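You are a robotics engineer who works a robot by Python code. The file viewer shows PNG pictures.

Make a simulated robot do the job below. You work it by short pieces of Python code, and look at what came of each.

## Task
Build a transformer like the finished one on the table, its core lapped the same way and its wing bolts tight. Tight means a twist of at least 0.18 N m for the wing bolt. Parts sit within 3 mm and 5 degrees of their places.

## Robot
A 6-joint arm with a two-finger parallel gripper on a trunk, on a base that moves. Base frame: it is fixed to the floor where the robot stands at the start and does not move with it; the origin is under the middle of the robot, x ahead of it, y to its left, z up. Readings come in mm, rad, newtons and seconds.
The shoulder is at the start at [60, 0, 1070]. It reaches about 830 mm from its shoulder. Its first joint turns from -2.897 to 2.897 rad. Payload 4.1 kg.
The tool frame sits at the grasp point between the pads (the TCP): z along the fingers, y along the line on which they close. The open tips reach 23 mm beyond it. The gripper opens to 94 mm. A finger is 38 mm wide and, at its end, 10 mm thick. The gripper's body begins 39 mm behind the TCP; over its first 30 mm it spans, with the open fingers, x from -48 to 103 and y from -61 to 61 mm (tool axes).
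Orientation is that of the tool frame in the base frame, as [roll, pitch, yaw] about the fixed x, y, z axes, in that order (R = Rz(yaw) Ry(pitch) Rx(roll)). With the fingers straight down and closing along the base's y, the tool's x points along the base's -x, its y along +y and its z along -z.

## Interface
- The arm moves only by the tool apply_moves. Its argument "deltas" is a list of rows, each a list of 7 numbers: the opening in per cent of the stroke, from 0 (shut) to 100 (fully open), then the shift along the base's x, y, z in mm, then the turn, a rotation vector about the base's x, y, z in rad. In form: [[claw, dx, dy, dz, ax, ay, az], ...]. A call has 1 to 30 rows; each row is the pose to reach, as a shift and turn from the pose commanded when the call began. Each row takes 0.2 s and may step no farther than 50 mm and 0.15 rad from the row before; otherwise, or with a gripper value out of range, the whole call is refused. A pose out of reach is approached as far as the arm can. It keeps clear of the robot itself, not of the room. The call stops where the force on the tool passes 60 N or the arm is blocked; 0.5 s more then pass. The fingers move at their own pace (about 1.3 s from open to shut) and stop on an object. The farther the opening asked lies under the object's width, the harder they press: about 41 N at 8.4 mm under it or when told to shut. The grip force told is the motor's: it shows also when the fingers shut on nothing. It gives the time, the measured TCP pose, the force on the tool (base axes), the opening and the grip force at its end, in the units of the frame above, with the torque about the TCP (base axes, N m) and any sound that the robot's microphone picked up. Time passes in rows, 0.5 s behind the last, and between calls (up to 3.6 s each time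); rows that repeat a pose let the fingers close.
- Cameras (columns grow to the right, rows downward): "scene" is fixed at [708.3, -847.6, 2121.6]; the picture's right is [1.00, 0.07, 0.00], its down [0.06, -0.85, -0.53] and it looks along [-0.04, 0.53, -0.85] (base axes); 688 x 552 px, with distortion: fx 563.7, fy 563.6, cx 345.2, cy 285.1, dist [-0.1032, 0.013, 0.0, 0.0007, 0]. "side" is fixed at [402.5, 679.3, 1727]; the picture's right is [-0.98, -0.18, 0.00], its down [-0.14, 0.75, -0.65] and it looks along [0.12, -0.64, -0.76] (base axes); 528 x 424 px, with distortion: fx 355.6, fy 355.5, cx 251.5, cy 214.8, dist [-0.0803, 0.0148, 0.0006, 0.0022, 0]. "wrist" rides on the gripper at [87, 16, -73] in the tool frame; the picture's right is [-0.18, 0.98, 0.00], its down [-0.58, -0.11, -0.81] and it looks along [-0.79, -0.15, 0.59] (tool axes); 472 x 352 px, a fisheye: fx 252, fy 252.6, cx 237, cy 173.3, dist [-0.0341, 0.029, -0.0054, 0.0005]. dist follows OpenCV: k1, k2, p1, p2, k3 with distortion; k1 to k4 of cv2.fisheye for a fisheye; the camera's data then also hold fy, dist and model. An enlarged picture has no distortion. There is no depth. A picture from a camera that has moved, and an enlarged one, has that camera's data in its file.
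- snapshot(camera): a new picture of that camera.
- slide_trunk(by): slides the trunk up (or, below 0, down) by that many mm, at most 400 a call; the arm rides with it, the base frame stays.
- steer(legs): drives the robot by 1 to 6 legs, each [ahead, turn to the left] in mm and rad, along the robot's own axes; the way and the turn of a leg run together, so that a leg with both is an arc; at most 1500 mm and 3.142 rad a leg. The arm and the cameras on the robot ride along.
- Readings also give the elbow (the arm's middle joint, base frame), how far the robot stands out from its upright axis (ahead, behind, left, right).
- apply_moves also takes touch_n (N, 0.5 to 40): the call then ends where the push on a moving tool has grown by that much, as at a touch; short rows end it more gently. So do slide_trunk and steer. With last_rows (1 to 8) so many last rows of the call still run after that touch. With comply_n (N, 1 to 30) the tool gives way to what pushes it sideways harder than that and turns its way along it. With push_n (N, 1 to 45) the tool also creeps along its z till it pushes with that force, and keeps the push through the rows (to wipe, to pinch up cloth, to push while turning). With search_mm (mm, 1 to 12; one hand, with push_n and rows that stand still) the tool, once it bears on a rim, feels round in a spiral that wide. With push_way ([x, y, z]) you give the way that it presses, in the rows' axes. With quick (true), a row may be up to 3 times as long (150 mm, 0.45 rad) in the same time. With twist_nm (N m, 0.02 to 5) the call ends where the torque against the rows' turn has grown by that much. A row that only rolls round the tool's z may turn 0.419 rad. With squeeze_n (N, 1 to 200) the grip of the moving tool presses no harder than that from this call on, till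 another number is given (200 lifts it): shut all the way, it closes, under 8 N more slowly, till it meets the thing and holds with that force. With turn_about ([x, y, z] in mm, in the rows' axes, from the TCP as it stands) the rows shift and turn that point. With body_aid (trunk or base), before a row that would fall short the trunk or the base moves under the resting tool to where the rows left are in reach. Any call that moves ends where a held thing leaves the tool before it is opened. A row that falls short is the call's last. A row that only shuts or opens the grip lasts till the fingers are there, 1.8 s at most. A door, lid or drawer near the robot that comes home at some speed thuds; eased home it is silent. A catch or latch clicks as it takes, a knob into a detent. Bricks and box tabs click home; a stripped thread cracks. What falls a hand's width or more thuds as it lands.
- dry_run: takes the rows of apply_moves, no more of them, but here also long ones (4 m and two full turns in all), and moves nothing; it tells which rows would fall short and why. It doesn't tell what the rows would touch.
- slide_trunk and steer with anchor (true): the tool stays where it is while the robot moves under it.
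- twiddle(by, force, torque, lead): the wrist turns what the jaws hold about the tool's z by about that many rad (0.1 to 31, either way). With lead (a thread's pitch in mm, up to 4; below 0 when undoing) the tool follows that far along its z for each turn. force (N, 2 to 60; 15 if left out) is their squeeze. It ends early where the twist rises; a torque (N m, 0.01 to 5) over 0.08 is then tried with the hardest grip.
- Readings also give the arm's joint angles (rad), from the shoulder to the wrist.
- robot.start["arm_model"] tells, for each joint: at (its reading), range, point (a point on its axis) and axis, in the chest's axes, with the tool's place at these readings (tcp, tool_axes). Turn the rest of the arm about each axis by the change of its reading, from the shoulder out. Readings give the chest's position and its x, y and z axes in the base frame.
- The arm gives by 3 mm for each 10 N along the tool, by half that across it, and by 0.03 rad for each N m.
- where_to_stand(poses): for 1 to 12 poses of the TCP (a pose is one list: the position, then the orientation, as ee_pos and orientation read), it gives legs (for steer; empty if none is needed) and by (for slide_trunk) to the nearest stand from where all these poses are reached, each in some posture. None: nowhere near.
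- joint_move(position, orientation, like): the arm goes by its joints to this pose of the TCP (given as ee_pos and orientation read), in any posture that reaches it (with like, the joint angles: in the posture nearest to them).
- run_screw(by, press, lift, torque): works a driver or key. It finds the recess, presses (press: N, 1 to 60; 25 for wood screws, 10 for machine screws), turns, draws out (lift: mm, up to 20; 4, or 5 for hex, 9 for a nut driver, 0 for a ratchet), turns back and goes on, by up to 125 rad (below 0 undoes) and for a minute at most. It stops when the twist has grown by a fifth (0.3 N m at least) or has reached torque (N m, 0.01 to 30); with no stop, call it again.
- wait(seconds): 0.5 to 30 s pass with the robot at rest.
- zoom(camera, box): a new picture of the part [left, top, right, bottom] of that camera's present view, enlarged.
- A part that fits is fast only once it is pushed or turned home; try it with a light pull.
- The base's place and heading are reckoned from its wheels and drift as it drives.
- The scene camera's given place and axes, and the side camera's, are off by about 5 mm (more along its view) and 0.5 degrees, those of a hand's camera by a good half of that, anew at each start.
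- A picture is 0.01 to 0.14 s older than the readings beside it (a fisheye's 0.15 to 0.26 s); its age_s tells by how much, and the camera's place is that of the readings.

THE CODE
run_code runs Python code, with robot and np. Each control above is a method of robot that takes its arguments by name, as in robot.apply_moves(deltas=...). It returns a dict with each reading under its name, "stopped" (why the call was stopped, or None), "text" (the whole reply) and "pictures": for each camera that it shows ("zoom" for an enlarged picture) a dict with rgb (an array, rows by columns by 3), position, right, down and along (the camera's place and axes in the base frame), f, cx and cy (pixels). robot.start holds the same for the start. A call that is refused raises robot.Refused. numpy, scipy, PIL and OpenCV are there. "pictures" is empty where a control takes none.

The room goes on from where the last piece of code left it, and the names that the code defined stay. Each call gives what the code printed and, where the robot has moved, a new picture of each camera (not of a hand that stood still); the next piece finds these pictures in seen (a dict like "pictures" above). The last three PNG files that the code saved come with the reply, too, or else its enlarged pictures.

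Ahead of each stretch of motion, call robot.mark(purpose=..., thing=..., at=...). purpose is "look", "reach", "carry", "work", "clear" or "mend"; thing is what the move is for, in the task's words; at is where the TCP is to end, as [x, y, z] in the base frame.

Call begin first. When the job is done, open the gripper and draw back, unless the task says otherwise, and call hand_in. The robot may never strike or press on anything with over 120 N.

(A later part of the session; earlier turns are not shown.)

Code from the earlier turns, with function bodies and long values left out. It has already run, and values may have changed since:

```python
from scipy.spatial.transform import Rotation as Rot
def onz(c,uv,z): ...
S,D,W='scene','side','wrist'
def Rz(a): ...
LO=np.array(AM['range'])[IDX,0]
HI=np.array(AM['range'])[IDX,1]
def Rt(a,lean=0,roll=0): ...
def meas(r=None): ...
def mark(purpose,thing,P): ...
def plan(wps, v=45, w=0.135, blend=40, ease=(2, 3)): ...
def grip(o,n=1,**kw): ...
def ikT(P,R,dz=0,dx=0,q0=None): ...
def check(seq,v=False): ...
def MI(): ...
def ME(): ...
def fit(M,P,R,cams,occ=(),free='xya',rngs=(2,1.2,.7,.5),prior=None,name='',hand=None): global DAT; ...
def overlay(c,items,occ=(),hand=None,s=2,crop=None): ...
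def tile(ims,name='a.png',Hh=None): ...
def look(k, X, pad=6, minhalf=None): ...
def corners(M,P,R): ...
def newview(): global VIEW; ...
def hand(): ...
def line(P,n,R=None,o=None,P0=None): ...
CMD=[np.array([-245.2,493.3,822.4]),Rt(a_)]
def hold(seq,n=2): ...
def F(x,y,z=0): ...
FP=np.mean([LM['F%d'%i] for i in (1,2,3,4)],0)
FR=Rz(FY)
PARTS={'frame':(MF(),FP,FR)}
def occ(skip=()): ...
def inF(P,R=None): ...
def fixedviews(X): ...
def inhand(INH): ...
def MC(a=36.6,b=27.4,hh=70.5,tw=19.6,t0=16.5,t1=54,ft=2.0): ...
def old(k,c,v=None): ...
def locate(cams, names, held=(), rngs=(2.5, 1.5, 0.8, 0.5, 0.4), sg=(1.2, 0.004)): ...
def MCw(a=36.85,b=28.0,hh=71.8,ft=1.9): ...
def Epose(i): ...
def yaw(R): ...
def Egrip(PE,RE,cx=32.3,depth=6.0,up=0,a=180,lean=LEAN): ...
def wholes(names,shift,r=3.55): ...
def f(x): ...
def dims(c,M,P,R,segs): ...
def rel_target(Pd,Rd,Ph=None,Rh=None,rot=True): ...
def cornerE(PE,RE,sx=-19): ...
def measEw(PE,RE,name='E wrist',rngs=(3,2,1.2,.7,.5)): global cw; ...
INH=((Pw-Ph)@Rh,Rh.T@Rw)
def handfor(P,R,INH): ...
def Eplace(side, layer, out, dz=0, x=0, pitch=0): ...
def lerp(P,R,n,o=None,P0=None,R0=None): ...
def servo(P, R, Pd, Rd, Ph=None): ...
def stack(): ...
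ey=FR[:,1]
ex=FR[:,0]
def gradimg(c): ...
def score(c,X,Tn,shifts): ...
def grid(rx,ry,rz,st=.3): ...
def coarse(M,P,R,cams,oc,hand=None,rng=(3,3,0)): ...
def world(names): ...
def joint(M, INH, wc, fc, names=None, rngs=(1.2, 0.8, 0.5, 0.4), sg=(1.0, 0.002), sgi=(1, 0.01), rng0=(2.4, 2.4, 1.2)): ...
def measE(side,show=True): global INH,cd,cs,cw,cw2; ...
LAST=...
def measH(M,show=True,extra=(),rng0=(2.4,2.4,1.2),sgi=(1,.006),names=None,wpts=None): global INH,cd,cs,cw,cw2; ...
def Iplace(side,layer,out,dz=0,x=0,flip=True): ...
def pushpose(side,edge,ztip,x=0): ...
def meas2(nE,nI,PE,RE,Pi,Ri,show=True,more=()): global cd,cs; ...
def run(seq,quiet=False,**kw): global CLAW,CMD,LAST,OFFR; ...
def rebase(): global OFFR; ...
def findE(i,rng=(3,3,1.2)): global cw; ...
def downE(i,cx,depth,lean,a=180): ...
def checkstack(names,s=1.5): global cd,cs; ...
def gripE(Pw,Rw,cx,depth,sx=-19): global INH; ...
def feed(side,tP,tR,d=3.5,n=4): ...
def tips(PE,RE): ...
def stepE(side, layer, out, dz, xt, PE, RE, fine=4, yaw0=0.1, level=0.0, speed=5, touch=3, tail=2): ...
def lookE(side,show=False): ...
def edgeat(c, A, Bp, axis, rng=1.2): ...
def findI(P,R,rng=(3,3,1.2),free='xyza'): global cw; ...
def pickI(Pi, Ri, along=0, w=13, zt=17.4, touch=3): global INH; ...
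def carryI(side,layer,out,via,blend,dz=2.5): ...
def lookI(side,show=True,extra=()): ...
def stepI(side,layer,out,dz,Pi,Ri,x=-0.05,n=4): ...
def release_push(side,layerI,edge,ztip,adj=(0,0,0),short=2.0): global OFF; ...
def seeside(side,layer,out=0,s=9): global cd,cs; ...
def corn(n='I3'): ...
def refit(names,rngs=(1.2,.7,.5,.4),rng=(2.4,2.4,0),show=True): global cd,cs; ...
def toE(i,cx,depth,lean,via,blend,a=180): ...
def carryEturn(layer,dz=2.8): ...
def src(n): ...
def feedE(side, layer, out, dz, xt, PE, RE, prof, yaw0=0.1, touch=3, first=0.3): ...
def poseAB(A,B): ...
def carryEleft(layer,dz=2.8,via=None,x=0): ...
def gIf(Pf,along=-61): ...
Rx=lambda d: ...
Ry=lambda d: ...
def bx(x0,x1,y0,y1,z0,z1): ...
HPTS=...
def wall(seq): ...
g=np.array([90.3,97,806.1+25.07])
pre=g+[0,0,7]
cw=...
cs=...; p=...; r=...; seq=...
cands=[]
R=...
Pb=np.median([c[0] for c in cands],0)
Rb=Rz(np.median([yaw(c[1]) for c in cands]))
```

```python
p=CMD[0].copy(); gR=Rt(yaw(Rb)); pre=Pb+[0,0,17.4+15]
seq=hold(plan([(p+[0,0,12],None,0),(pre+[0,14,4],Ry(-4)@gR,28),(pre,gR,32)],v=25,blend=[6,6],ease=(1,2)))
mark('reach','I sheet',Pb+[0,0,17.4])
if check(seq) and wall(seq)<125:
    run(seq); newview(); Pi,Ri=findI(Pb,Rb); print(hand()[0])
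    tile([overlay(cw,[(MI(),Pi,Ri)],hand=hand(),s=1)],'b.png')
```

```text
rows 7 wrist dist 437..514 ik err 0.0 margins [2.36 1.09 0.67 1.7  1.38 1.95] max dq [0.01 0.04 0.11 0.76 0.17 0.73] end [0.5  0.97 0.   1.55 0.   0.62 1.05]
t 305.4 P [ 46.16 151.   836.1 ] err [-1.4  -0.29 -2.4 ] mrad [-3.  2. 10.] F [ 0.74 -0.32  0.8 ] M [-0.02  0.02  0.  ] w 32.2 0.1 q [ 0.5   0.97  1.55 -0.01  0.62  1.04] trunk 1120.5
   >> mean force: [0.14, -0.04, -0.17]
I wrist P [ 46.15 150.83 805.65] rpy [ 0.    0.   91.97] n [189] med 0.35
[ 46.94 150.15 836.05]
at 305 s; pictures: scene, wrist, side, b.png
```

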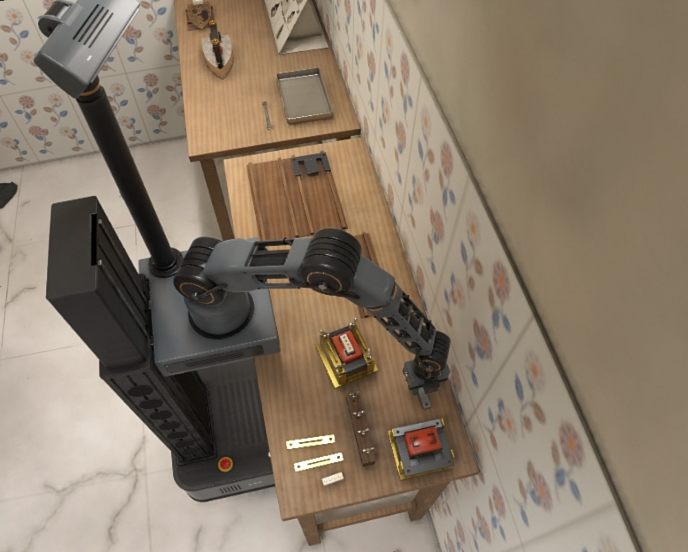

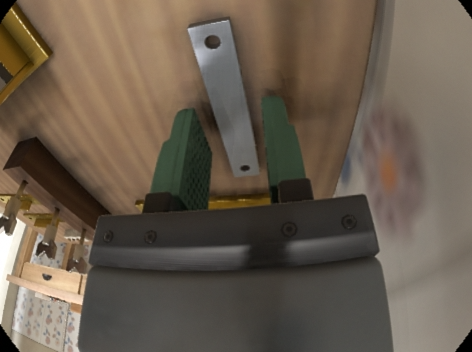

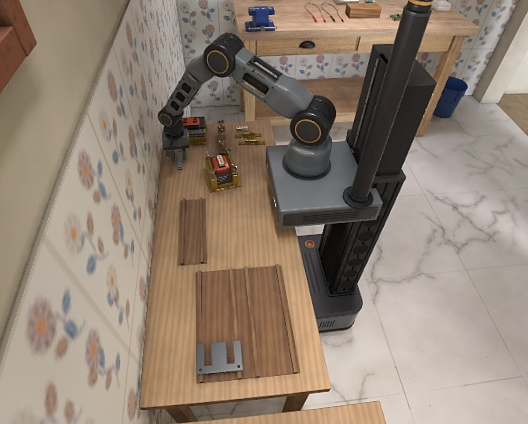

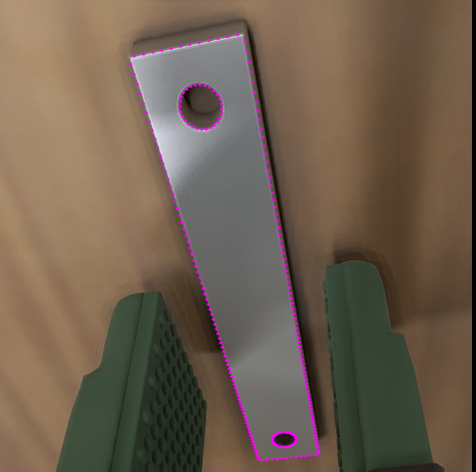

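```python
CMD[0]=CMD[0]+[0,0,-3.2]; OFFR=np.zeros(3)
pickI(Pi,Ri,zt=17.9)
p=CMD[0].copy()
seq=carryI(-1,6,20.5,[(p+[0,0,25],None,None),([40,140,915],Rt(112),None),([12,40,955],Rt(160),None)],[12,35,50])
print(LAST['width'],wall(seq))
if LAST['width']>15 and check(seq) and wall(seq)<125:
    mark('carry','I sheet',seq[-1][0]); run(seq); newview(); Pi,Ri=lookI(-1)
```

```text
t 307.5 P [ 47.16 151.23 822.8 ] err [ 0.4  -0.74  0.01] mrad [-3.  3.  5.] F [0.33 0.43 0.8 ] M [ 0.14  0.   -0.02] w 18.2 24.7 q [ 0.5   1.    1.54 -0.01  0.6   1.05] trunk 1120.5
   >> mean force: [-0.01, 0.32, 0.19]
18.2 95.82596235023604
rows 23 wrist dist 505..604 ik err 0.0 margins [2.   0.9  0.97 2.86 0.96 1.95] max dq [0.05 0.09 0.15 0.01 0.07 0.18] end [ 0.86  1.14  0.    1.03  0.    0.97 -0.83]
t 312.3 P [ -0.71 -57.44 880.5 ] err [-1.33  0.81  0.95] mrad [-2. -8.  7.] F [-0.14 -0.48 -0.8 ] M [ 0.01  0.01 -0.01] w 18.2 23.8 q [ 0.86  1.14  1.04  0.01  0.96 -0.84] trunk 1120.5
   >> mean force: [-0.23, 0.24, -0.95]
hand-cmd [-0.16  0.25  0.05] [-1. -7.  5.] corr [ 1.29 -0.7  -0.33] [-0.  1. -1.] inhand [ 0.21  0.17 -0.58] [0. 2. 0.] n [121, 78, 88, 175, 85, 151] med 0.39
   in frame [  0.85 -58.39  39.12] [   0.06    0.29 -179.72] INH [-0.99  0.18 17.33]
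at 312 s; pictures: scene, wrist, side, a.png
```

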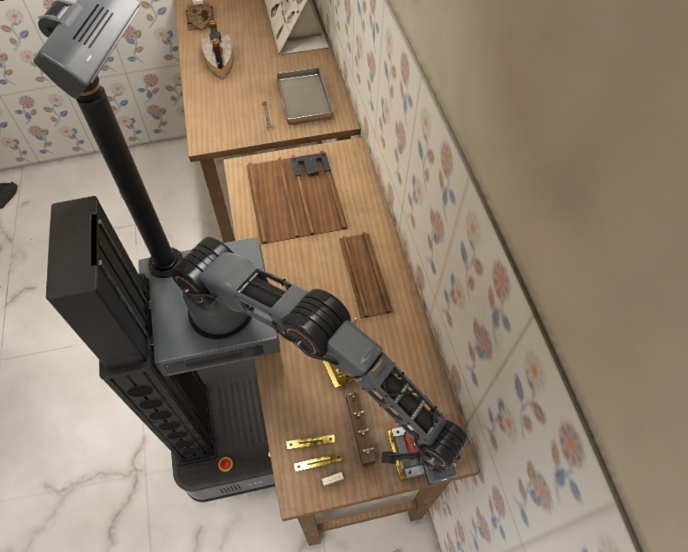

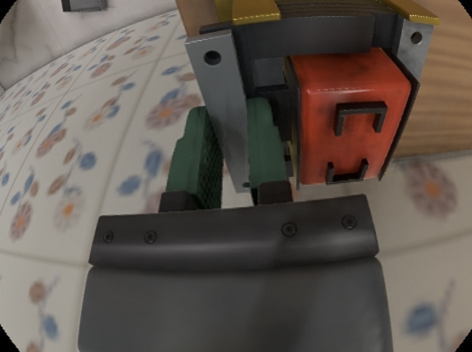

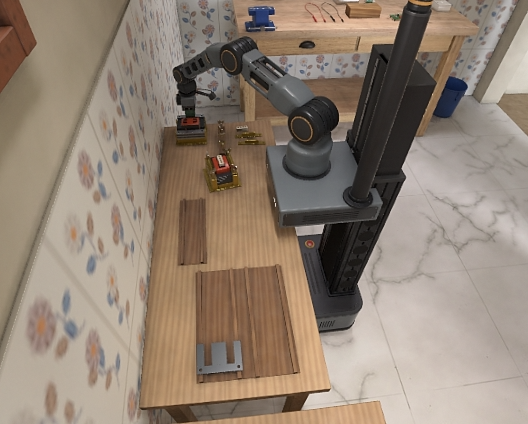

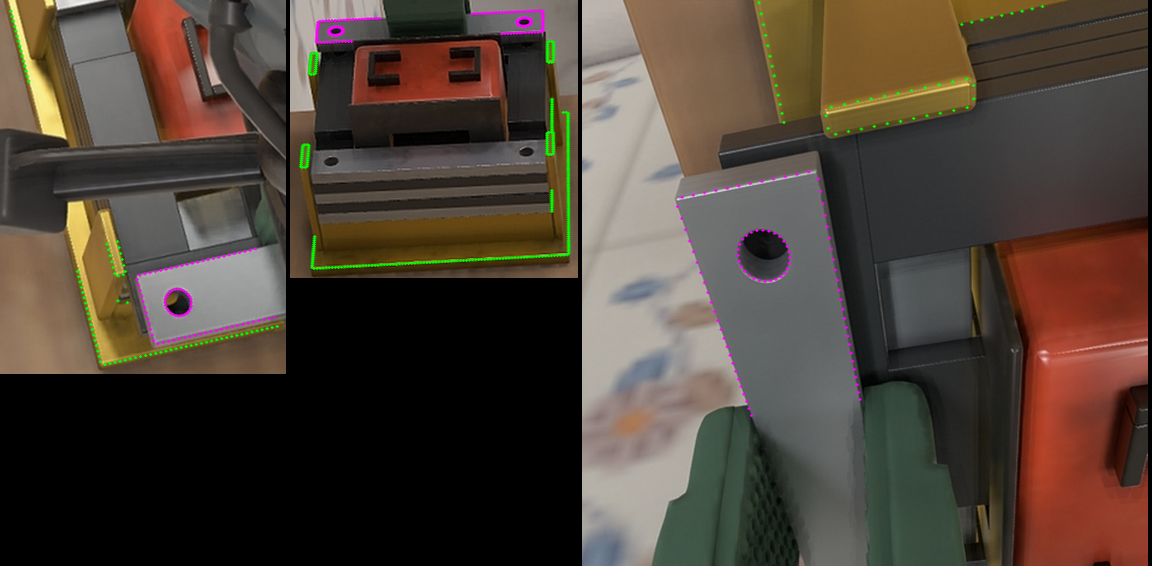

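```python
r=stepI(-1,6,16.2,0.9,Pi,Ri,x=-0.15,n=5); Pi,Ri=lookI(-1)
```

```text
move [-1.    3.89 -2.22]
t 314.1 P [ -1.85 -55.24 877.2 ] err [-1.53 -0.9  -0.13] mrad [-2. -8. 12.] F [ 0.37 -0.52 -0.7 ] M [ 0.03 -0.04 -0.03] w 18.2 24.2 q [ 0.86  1.13  1.06  0.01  0.95 -0.84] trunk 1120.5
   >> mean force: [-0.06, -0.36, -1.22]
hand-cmd [0.4  0.15 0.27] [ 0. -7. 11.] corr [ 1.6  -0.06  0.12] [ 0. -0. -1.] inhand [-0.24 -0.02  0.31] [ 1.  0. -1.] n [121, 63, 88, 158, 85, 150] med 0.39
   in frame [  0.36 -54.59  37.12] [   0.02    0.27 -179.64] INH [-0.94  0.15 17.34]
at 314 s; pictures: scene, wrist, side, a.png
```

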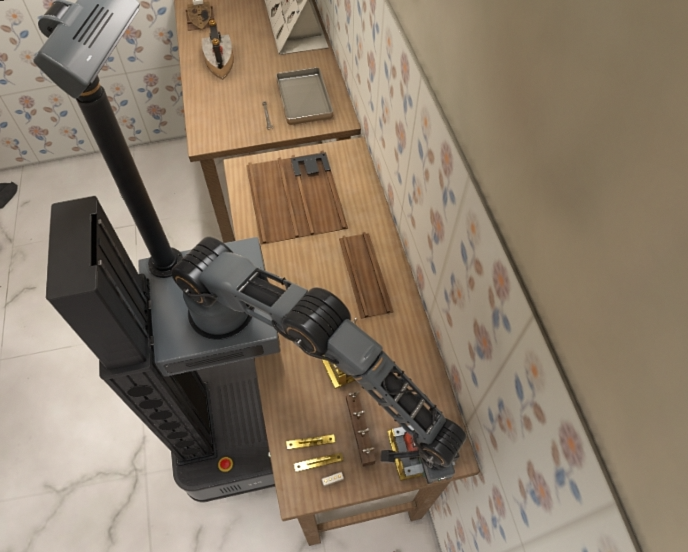

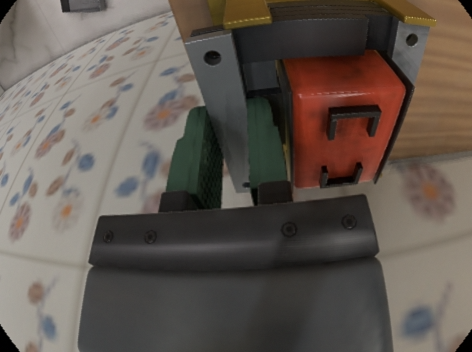

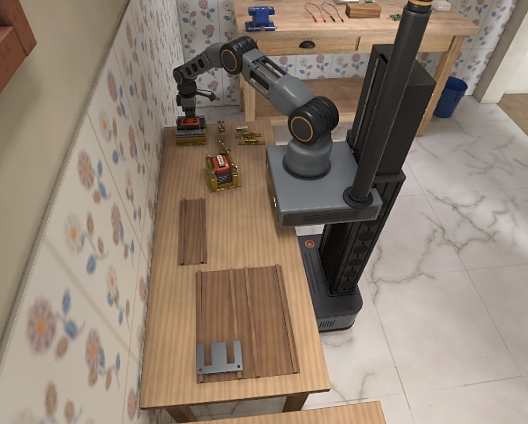

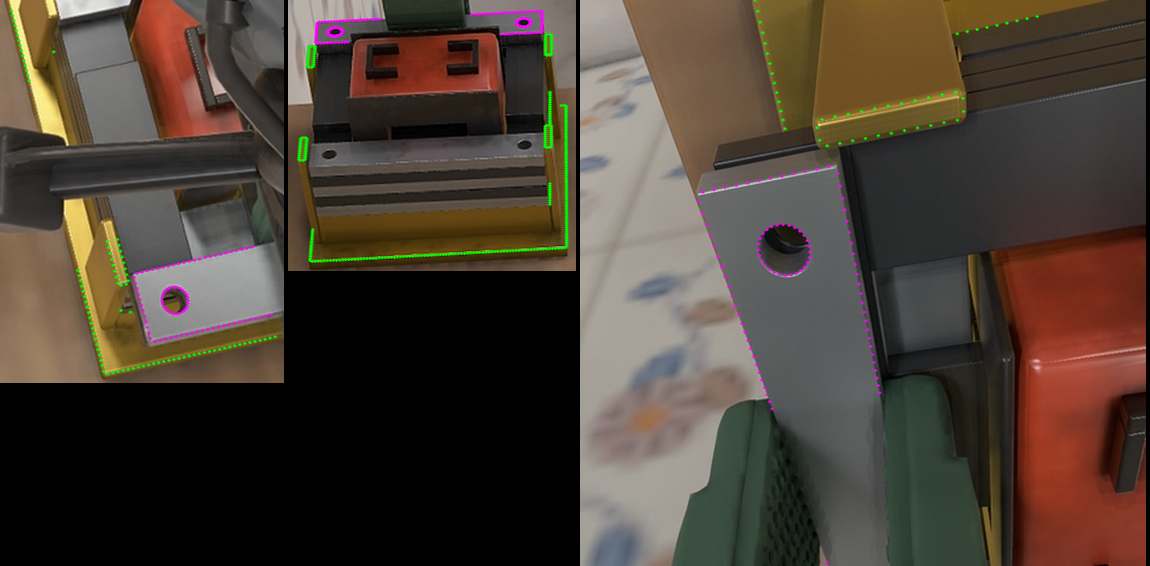

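```python
mark('clear','I sheet',CMD[0]+[0,0,11])
r=release_push(-1,6,64.0,24.3,adj=(-.8,0,-.6))
res=seeside(-1,6,out=2.7)
```

```text
t 319.6 P [ -1.26 -60.09 870.2 ] err [-1.57 -0.79  0.02] mrad [-2. -8. 12.] F [-0.74 -1.14  0.1 ] M [0.02 0.   0.  ] w 0.0 32.1 q [ 0.86  1.16  1.02  0.01  0.95 -0.85] trunk 1120.5
   >> mean force: [-0.16, -0.72, -0.21]
scene [-47.74 -41.57  36.  ]; side [-47.73 -41.26  36.  ]; side [ 47.48 -40.92  36.  ];
at 320 s; pictures: scene, wrist, side, b.png
```

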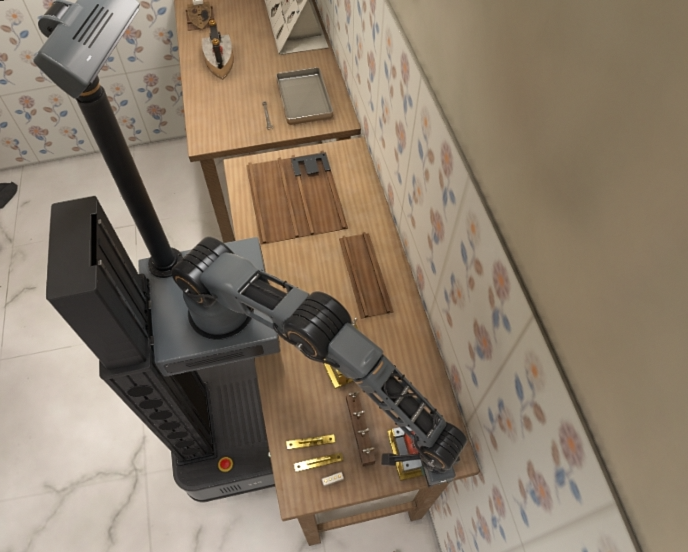

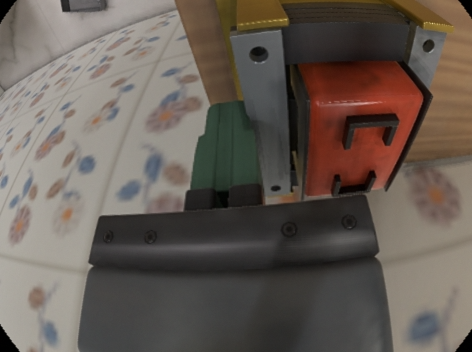

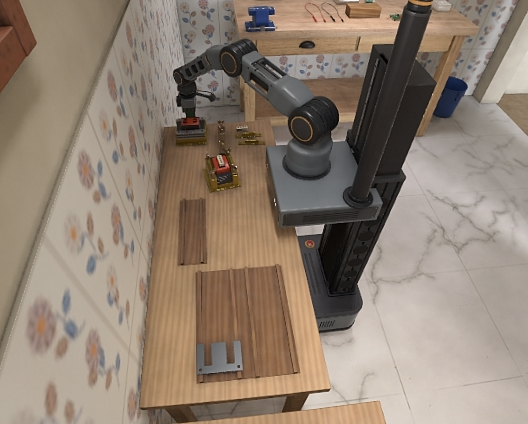

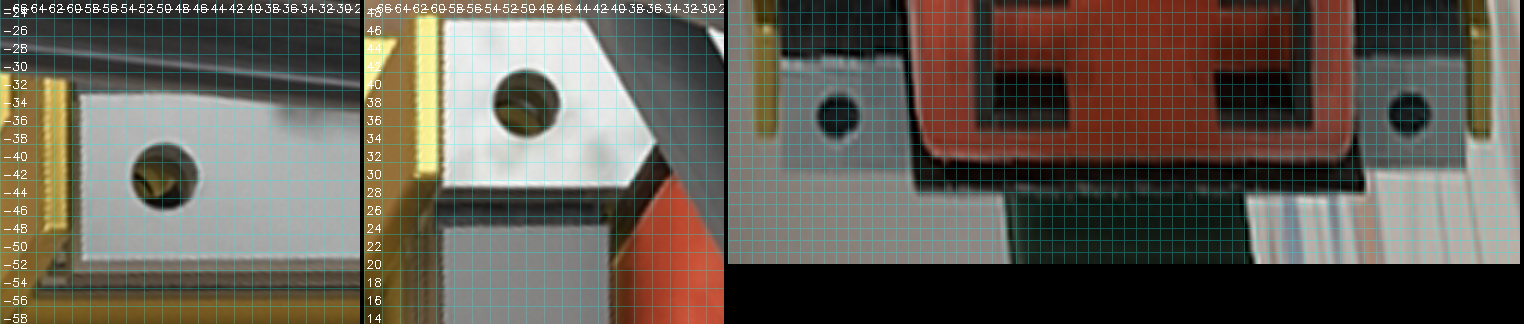

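```python
r=run(hold(line(CMD[0]+ey*3.15,5)),touch_n=6); newview()
res=seeside(-1,6,out=0)
```

```text
t 321.2 P [  0.05 -56.62 870.8 ] err [-0.31 -0.47  0.62] mrad [-3. -8. 12.] F [-0.74 -1.14  1.5 ] M [-0.04  0.01 -0.04] w 0.0 31.6 q [ 0.86  1.15  1.04  0.01  0.94 -0.84] trunk 1120.5
   >> mean force: [0.34, -0.59, 0.72]
scene [-47.88 -38.64  36.  ]; side [-47.9  -38.22  36.  ]; side [ 47.33 -37.95  36.  ];
at 321 s; pictures: scene, wrist, side, b.png
```

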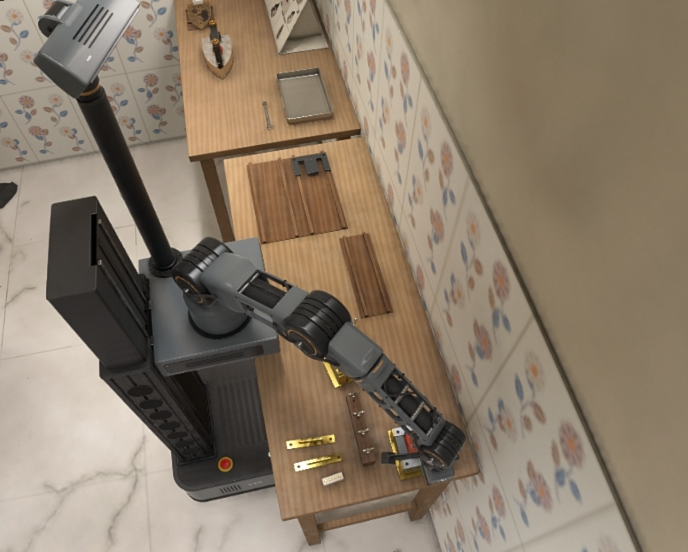

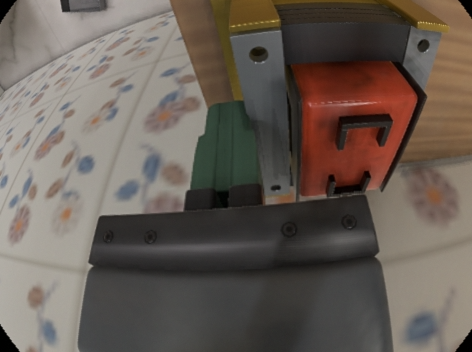

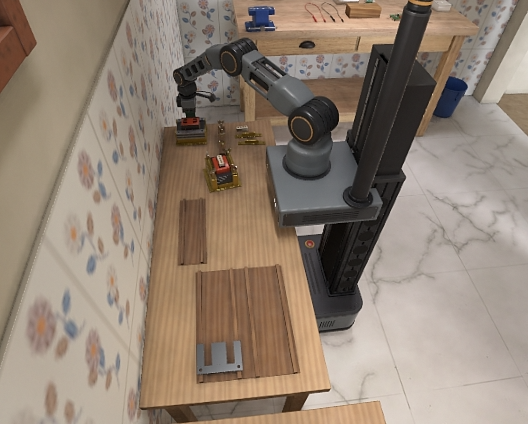

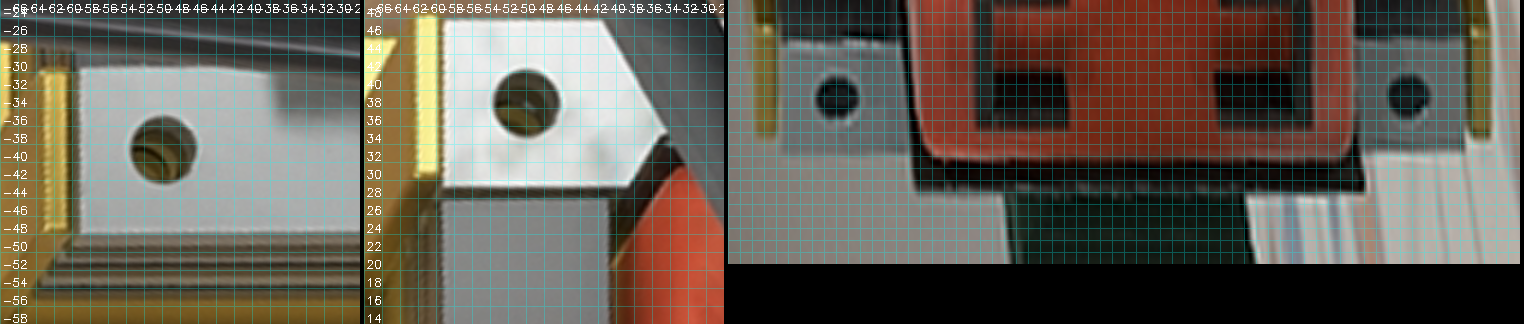

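```python
PARTS['E5']=(ME(),F(-.15,-38.6,30.15),FR@Rz(180)); PARTS['I6']=(MI(),F(-.28,-38.3,36.15),FR@Rz(.2))
p=CMD[0].copy()
ok=toE(2,-32.5,6.0,-27,[(p+[0,-5,8],None,0),(p+[-2,-6,70],None,10),([-30,170,975],Rt(180,-3),32),([-60,560,960],Rt(180,-14),32),([-95,820,930],'g',32)],[4,30,80,80,60])
if ok:
    Pw,Rw=downE(2,-32.5,6.0,-27)
    tile([overlay(cw,[(ME(),Pw,Rw)],hand=hand(),s=1)],'b.png')
    refit(['I6','I5','coil'],rng=(1,1,0))
```

```text
rows 30 wrist dist 318..625 ik err 0.0 margins [1.66 0.74 0.21 2.1  0.98 1.31] max dq [0.14 0.14 0.24 0.13 0.1  0.24] end [-1.21  1.32  0.    0.81 -0.56  0.92  1.54]
t 327.3 P [-105.71  967.56  858.8 ] err [-2.68  0.41  0.88] mrad [-3. -4.  4.] F [0.23 1.18 0.  ] M [-0.01 -0.01  0.01] w 31.1 0.1 q [-1.21  1.31  0.83 -0.57  0.92  1.55] trunk 1120.5
   >> mean force: [-0.58, 0.01, -0.6]
E wrist P [-78.58 966.43 818.31] rpy [0.   0.   0.02] n [360] med 0.64
[-32.61   0.95  11.69] [  0.22  -1.11 -17.71]
t 329.1 P [-103.97  967.48  840.5 ] err [-1.16  1.44  0.29] mrad [-5. -3.  3.] F [-0.84 -0.38  0.1 ] M [ 0.    0.   -0.02] w 28.0 0.0 q [-1.21  1.35  0.79 -0.58  0.91  1.56] trunk 1120.5
   >> mean force: [-0.21, 0.28, -0.29]
E wrist P [-77.18 966.48 817.89] rpy [ 0.    0.   -0.16] n [312] med 0.5
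corner [-33.12   1.    -6.08] [-179.7    27.14 -179.82]
I6 P [  0.7  -37.66 859.3 ] rpy [ 0.    0.   -0.43] n [230, 129] med 0.4
   in frame [ -0.32 -38.21  36.15] [0.  0.  0.4]
I5 P [  1.78  39.07 853.25] rpy [ 0.   0.  -0.8] n [179, 230] med 0.52
   in frame [-0.35 38.52 30.1 ] [0.   0.   0.03]
coil P [  0.72   1.12 877.45] rpy [ 0.    0.   -1.13] n [175, 181] med 1.35
   in frame [-0.86  0.57 54.29] [ 0.   0.  -0.3]
at 329 s; pictures: scene, wrist, side, b.png, a.png
```

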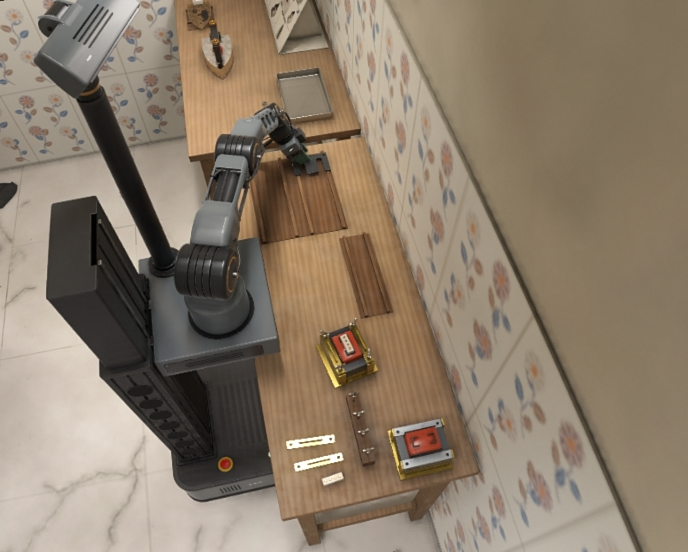

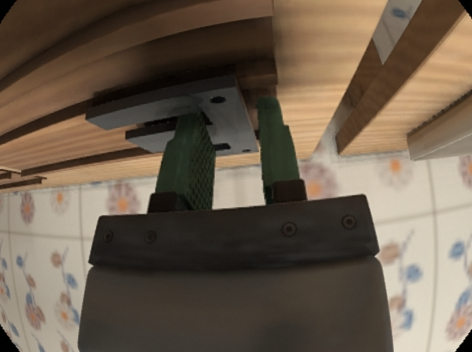

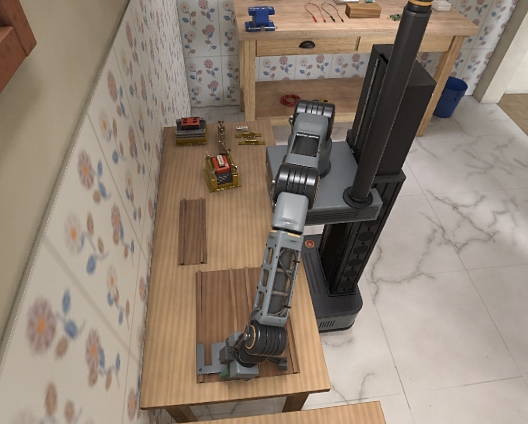

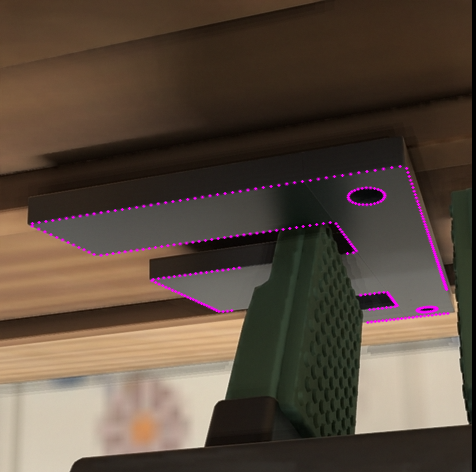

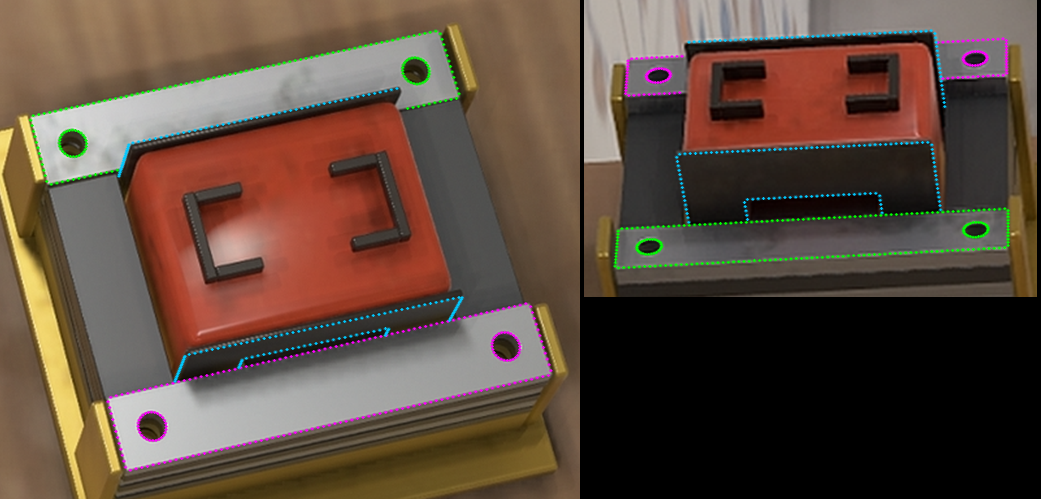

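```python
gripE(Pw,Rw,-32.5,6.0,sx=19); print(LAST['width'])
seq=carryEleft(6,dz=1.6,via=[([-35,620,960],None,None),([-18,280,965],None,None)],x=0.2)
if LAST['width']>15 and check(seq):
    mark('carry','E sheet',seq[-1][0]-ey*63); run(seq); newview(); PE,RE=lookE(1,True)
```

```text
t 330.5 P [-103.24  964.57  840.  ] err [-1.05 -0.47 -0.29] mrad [-8. -4.  5.] F [ 0.1  -0.76 -0.4 ] M [0.06 0.02 0.07] w 18.4 40.6 q [-1.21  1.35  0.8  -0.58  0.91  1.56] trunk 1120.5
   >> mean force: [0.2, 0.06, 0.57]
18.4
rows 31 wrist dist 292..624 ik err 4.5 margins [1.66 0.74 0.13 0.   1.09 0.17] max dq [0.16 0.16 0.22 1.48 0.11 1.62] end [ 0.75  0.7   0.    2.03 -1.69 -0.3   1.02]
at 331 s; pictures: scene, wrist, side
```

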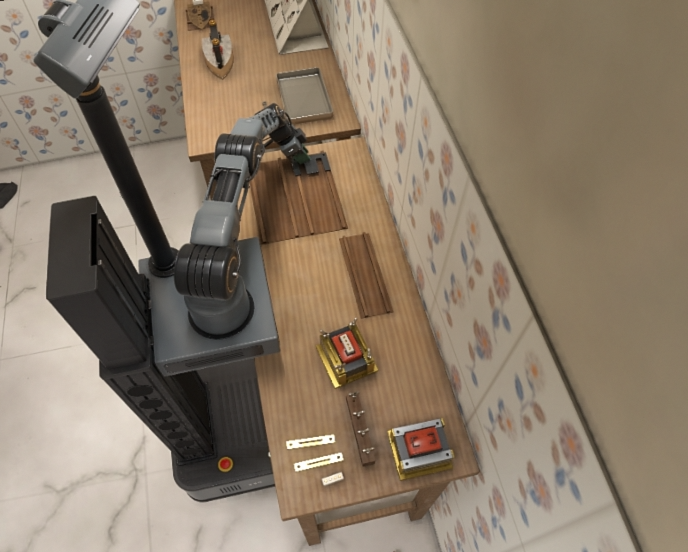

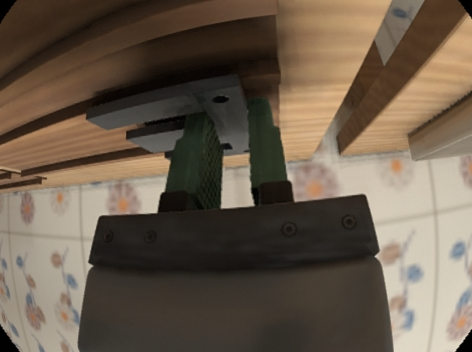

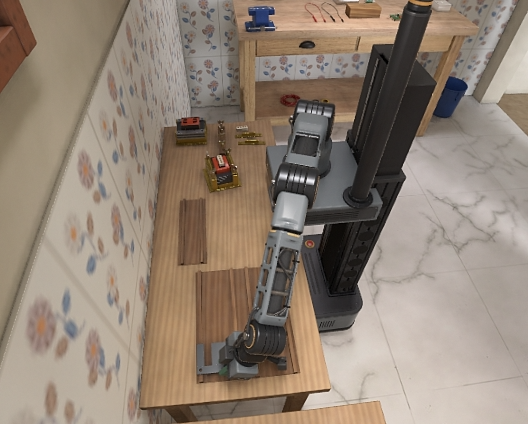

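```python
tP,tR=handfor(*Eplace(1,6,83.5,dz=1.6,x=0.2),INH); p=CMD[0]
seq=plan([(p+[0,0,20],None,None),(p+[2,-20,70],None,None),([-45,640,970],Ry(17)@tR,None),([-22,330,975],Ry(19)@tR,None),(tP+[0,8,80],Ry(7)@tR,None),(tP+[0,0,22],tR,None),(tP,None,None)],blend=[10,25,70,70,35,8],ease=(2,4))
seq=hold(seq+feed(1,tP,tR))
print(check(seq,v=True))
q=None
for o in (80,60,40,17):
    P_,R_=handfor(*Eplace(1,6,o),INH); q,e=ikT(P_,R_,q0=np.array([.75,.7,0,2.03,1.45,.3,-2.1])); print(o,q,e)
print(LO,HI)
```

```text
rows 31 wrist dist 344..624 ik err 0.0 margins [1.66 0.74 0.31 1.39 1.09 0.87] max dq [0.13 0.16 0.21 0.38 0.09 0.4 ] end [ 0.75  0.7   0.    2.03  1.45  0.3  -2.12]
[[-1.2   1.32  0.    0.82 -0.57  0.91  1.56]
 [-1.2   1.22  0.    0.94 -0.57  0.9   1.56]
 [-1.17  1.06  0.    1.15 -0.57  0.85  1.55]
 [-1.12  0.93  0.    1.36 -0.56  0.76  1.53]
 [-1.06  0.82  0.    1.52 -0.53  0.69  1.47]
 [-0.99  0.73  0.    1.67 -0.49  0.63  1.39]
 [-0.91  0.65  0.    1.78 -0.44  0.59  1.28]
 [-0.83  0.57  0.    1.88 -0.37  0.56  1.15]
 [-0.74  0.5   0.    1.97 -0.3   0.55  1.01]
 [-0.64  0.44  0.    2.04 -0.25  0.53  0.87]
 [-0.54  0.39  0.    2.12 -0.21  0.51  0.74]
 [-0.43  0.35  0.    2.18 -0.19  0.48  0.61]
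 [-0.31  0.32  0.    2.23 -0.15  0.45  0.47]
 [-0.19  0.3   0.    2.25 -0.11  0.44  0.3 ]
 [-0.06  0.29  0.    2.26 -0.06  0.44  0.14]
 [ 0.07  0.3   0.    2.25 -0.02  0.44 -0.03]
 [ 0.19  0.31  0.    2.23  0.03  0.43 -0.2 ]
 [ 0.32  0.33  0.    2.21  0.11  0.41 -0.39]
 [ 0.44  0.36  0.    2.18  0.23  0.38 -0.62]
 [ 0.55  0.4   0.    2.13  0.37  0.37 -0.86]
 [ 0.66  0.46  0.    2.07  0.53  0.38 -1.11]
 [ 0.72  0.55  0.    2.05  0.87  0.33 -1.5 ]
 [ 0.74  0.62  0.    2.06  1.26  0.3  -1.9 ]
 [ 0.74  0.67  0.    2.05  1.42  0.3  -2.07]
 [ 0.74  0.7   0.    2.04  1.48  0.3  -2.13]
 [ 0.74  0.7   0.    2.04  1.47  0.3  -2.13]
 [ 0.75  0.7   0.    2.04  1.46  0.3  -2.13]
 [ 0.75  0.7   0.    2.03  1.46  0.3  -2.12]
 [ 0.75  0.7   0.    2.03  1.45  0.3  -2.12]
 [ 0.75  0.7   0.    2.03  1.45  0.3  -2.12]
 [ 0.75  0.7   0.    2.03  1.45  0.3  -2.12]]
True
80 [ 0.75  0.7   0.    2.03  1.47  0.3  -2.13] 0.0
60 [ 0.79  0.73  0.    1.98  1.35  0.32 -2.04] 0.0
40 [ 0.82  0.75  0.    1.92  1.24  0.34 -1.96] 0.0
17 [ 0.86  0.78  0.    1.86  1.13  0.37 -1.88] 0.0
[-2.86 -1.47  0.03 -2.86 -2.01 -3.  ] [2.86 2.06 2.57 2.86 2.01 3.  ]
at 331 s; pictures: none, as the robot has not moved
```

```python
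seq=plan([(p+[0,0,20],None,None),(p+[2,-20,70],None,None),([-45,640,970],Ry(17)@tR,None),([-22,330,975],Ry(19)@tR,None),(tP+[0,8,80],Ry(7)@tR,None),(tP+[0,0,22],tR,None),(tP,None,None)],w=0.045,blend=[10,25,70,70,35,8],ease=(2,4))
seq=hold(seq+feed(1,tP,tR))
if check(seq):
    mark('carry','E sheet',seq[-1][0]-ey*63); run(seq); newview(); PE,RE=lookE(1,True)
```

```text
rows 33 wrist dist 344..624 ik err 0.0 margins [1.66 0.74 0.31 1.39 1.09 0.87] max dq [0.13 0.16 0.21 0.23 0.09 0.25] end [ 0.75  0.7   0.    2.03  1.45  0.3  -2.12]
t 337.5 P [-22.35 120.1  882.6 ] err [ 0.25  0.6  -1.47] mrad [-6. -2.  6.] F [-0.14  0.25 -2.9 ] M [ 0.08  0.07 -0.04] w 18.4 41.5 q [ 0.75  0.69  2.04  1.47  0.3  -2.14] trunk 1120.5
   >> mean force: [-0.06, 0.01, -3.03]
hand-cmd [0.94 1.21 0.13] [-5. -1.  5.] corr [0.88 0.21 0.3 ] [ 0.  0. -2.] inhand [-0.24 -0.06  0.53] [ 2.  2. -5.] n [219, 407, 122, 707, 322, 261] med 0.62
   in frame [  0.7  119.76  38.49] [-0.56  0.04  0.5 ] INH [-12.51   0.17  31.79]
tips under [-55.71  52.51  33.18] [ 1.28 53.01 33.14] [58.28 53.51 33.1 ]
at 338 s; pictures: scene, wrist, side, a.png
```

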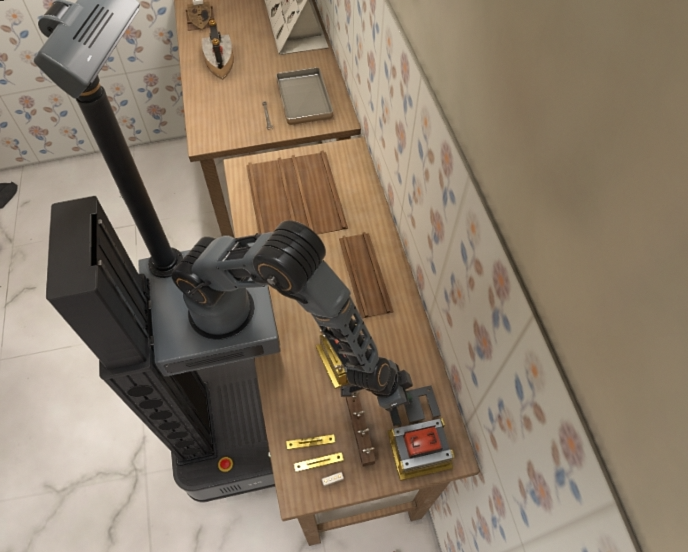

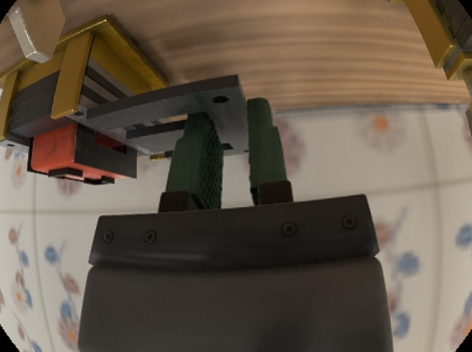

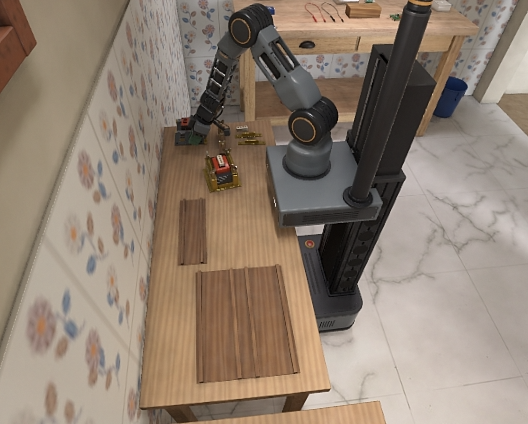

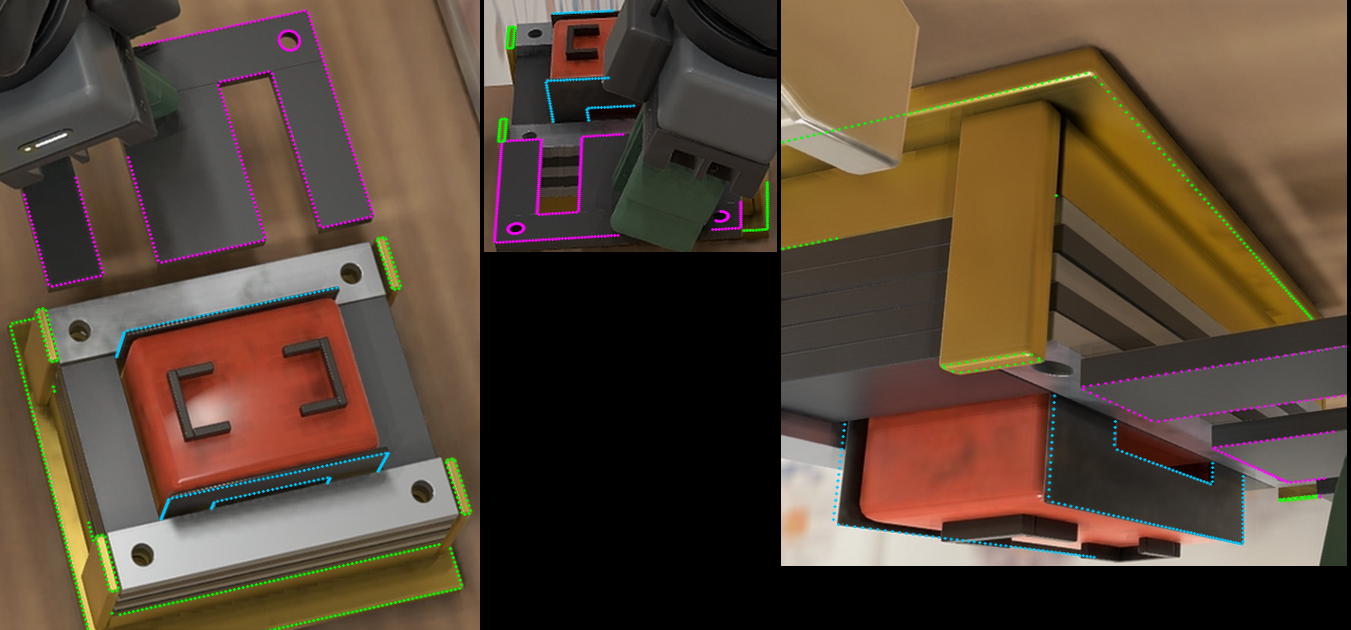

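```python
def feedE(side,layer,out,dz,xt,PE,RE,prof,yaw0=0.1,touch=3,first=0.3,level=0.0,n0=2):
    Pd,Rd=Eplace(side,layer,out,dz=dz,x=xt); Rd=Rz(yaw0)@Rd
    Ry_=Rz(((yaw(Rd)-yaw(RE))+180)%360-180)@RE
    Rd=Rot.from_rotvec(level*Rot.from_matrix(Rd@Ry_.T).as_rotvec()).as_matrix()@Ry_
    tP,tR=servo(PE,RE,Pd,Rd); d=(tP-CMD[0]); L=abs(d@ey); u=-side*ey; print('move',inF(FP+d))
    m=tP-u*(L-first); seq=lerp(m,tR,n0); s=first
    rest=L-first-sum(a for a,b in prof if a)
    for a,b in prof:
        a=a or rest; seq+=lerp(m+u*a,tR,max(1,int(np.ceil(a/b-1e-6))),P0=m,R0=tR); m=m+u*a
    r=run(hold(seq),touch_n=touch); newview(); return r
r=feedE(1,6,60.5,1.6,-0.3,PE,RE,[(7,1.0),(None,2.6),(2.1,.7)],yaw0=0.1,level=1.0)
PE,RE=lookE(1,True)
```

```text
move [ -1.02 -21.    -0.72]
t 341.5 P [-23.48  99.73 884.3 ] err [0.43 1.21 0.96] mrad [-5.  1.  3.] F [-0.05  0.54 -2.8 ] M [0.09 0.08 0.04] w 18.4 40.7 q [ 0.79  0.72  1.98  1.33  0.33 -2.03] trunk 1120.5
   >> mean force: [-0.29, -0.32, -2.88]
hand-cmd [0.9  0.62 0.58] [-5. -0.  5.] corr [ 0.62  0.07 -1.21] [-1.  0.  1.] inhand [-0.42 -0.21  0.64] [ 2. -1. -1.] n [223, 303, 143, 437, 292, 249] med 0.62
   in frame [-0.29 98.29 38.13] [-0.09  0.01  0.06] INH [-12.53   0.25  31.89]
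tips under [-57.22  31.52  32.25] [-0.22 31.58 32.24] [56.78 31.64 32.23]
at 342 s; pictures: scene, wrist, side, a.png
```

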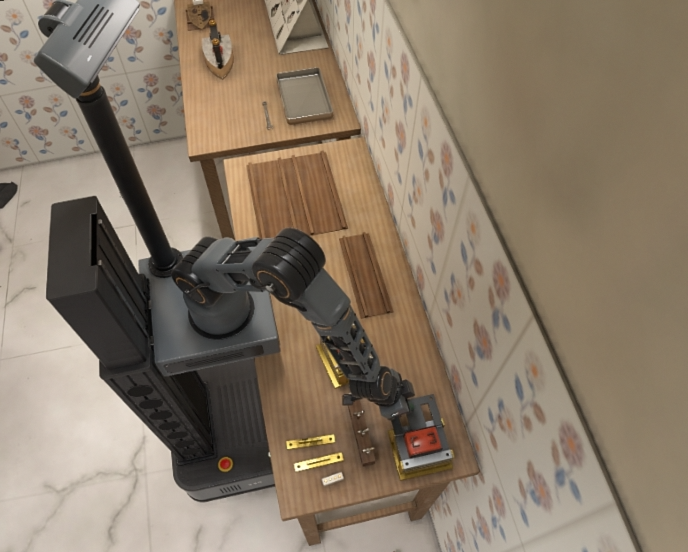

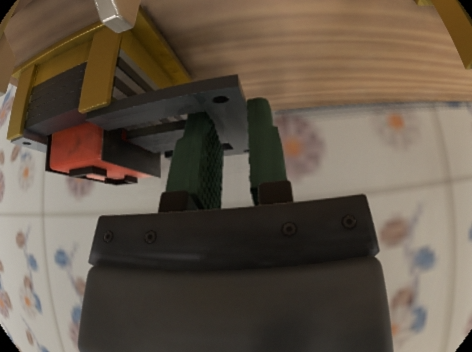

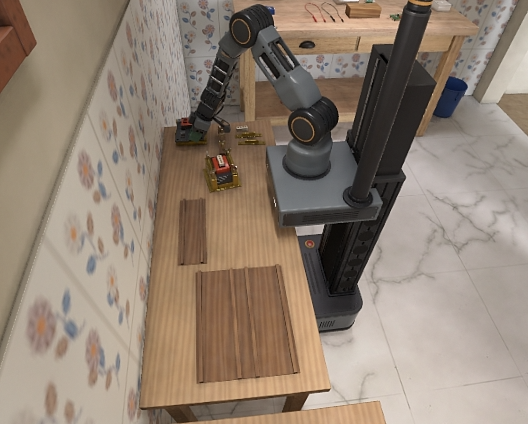

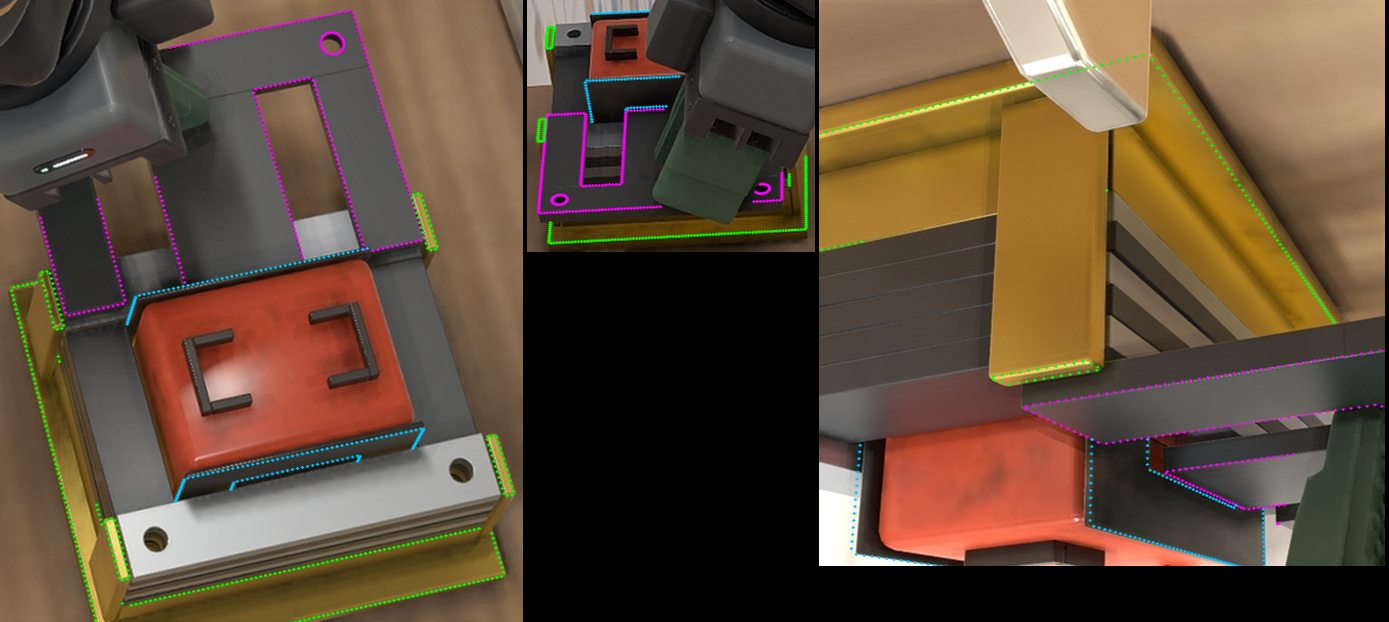

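```python
r=run(hold(line(CMD[0]-ey*0.8-ex*.15+[0,0,-2.0],3),3),touch_n=3); newview()
PE,RE=lookE(1,True)
```

```text
t 342.9 P [-24.11  98.25 881.1 ] err [-0.04  0.53 -0.24] mrad [-5.  1.  3.] F [ 0.63  0.03 -3.5 ] M [0.09 0.08 0.  ] w 18.4 41.3 q [ 0.79  0.72  1.98  1.34  0.33 -2.04] trunk 1120.5
   >> mean force: [-0.14, -0.17, -2.93]
hand-cmd [0.94 0.76 0.65] [-5.  0.  5.] corr [ 1.55 -0.47 -0.07] [-1. -0.  2.] inhand [-0.   -0.   -0.01] [ 1. -0.  0.] n [226, 308, 144, 447, 291, 243] med 0.61
   in frame [-0.42 97.64 36.19] [-0.14  0.02  0.04] INH [-12.54   0.24  31.89]
tips under [-57.37  30.88  30.36] [-0.37 30.92 30.35] [56.63 30.97 30.33]
at 343 s; pictures: scene, wrist, side, a.png
```

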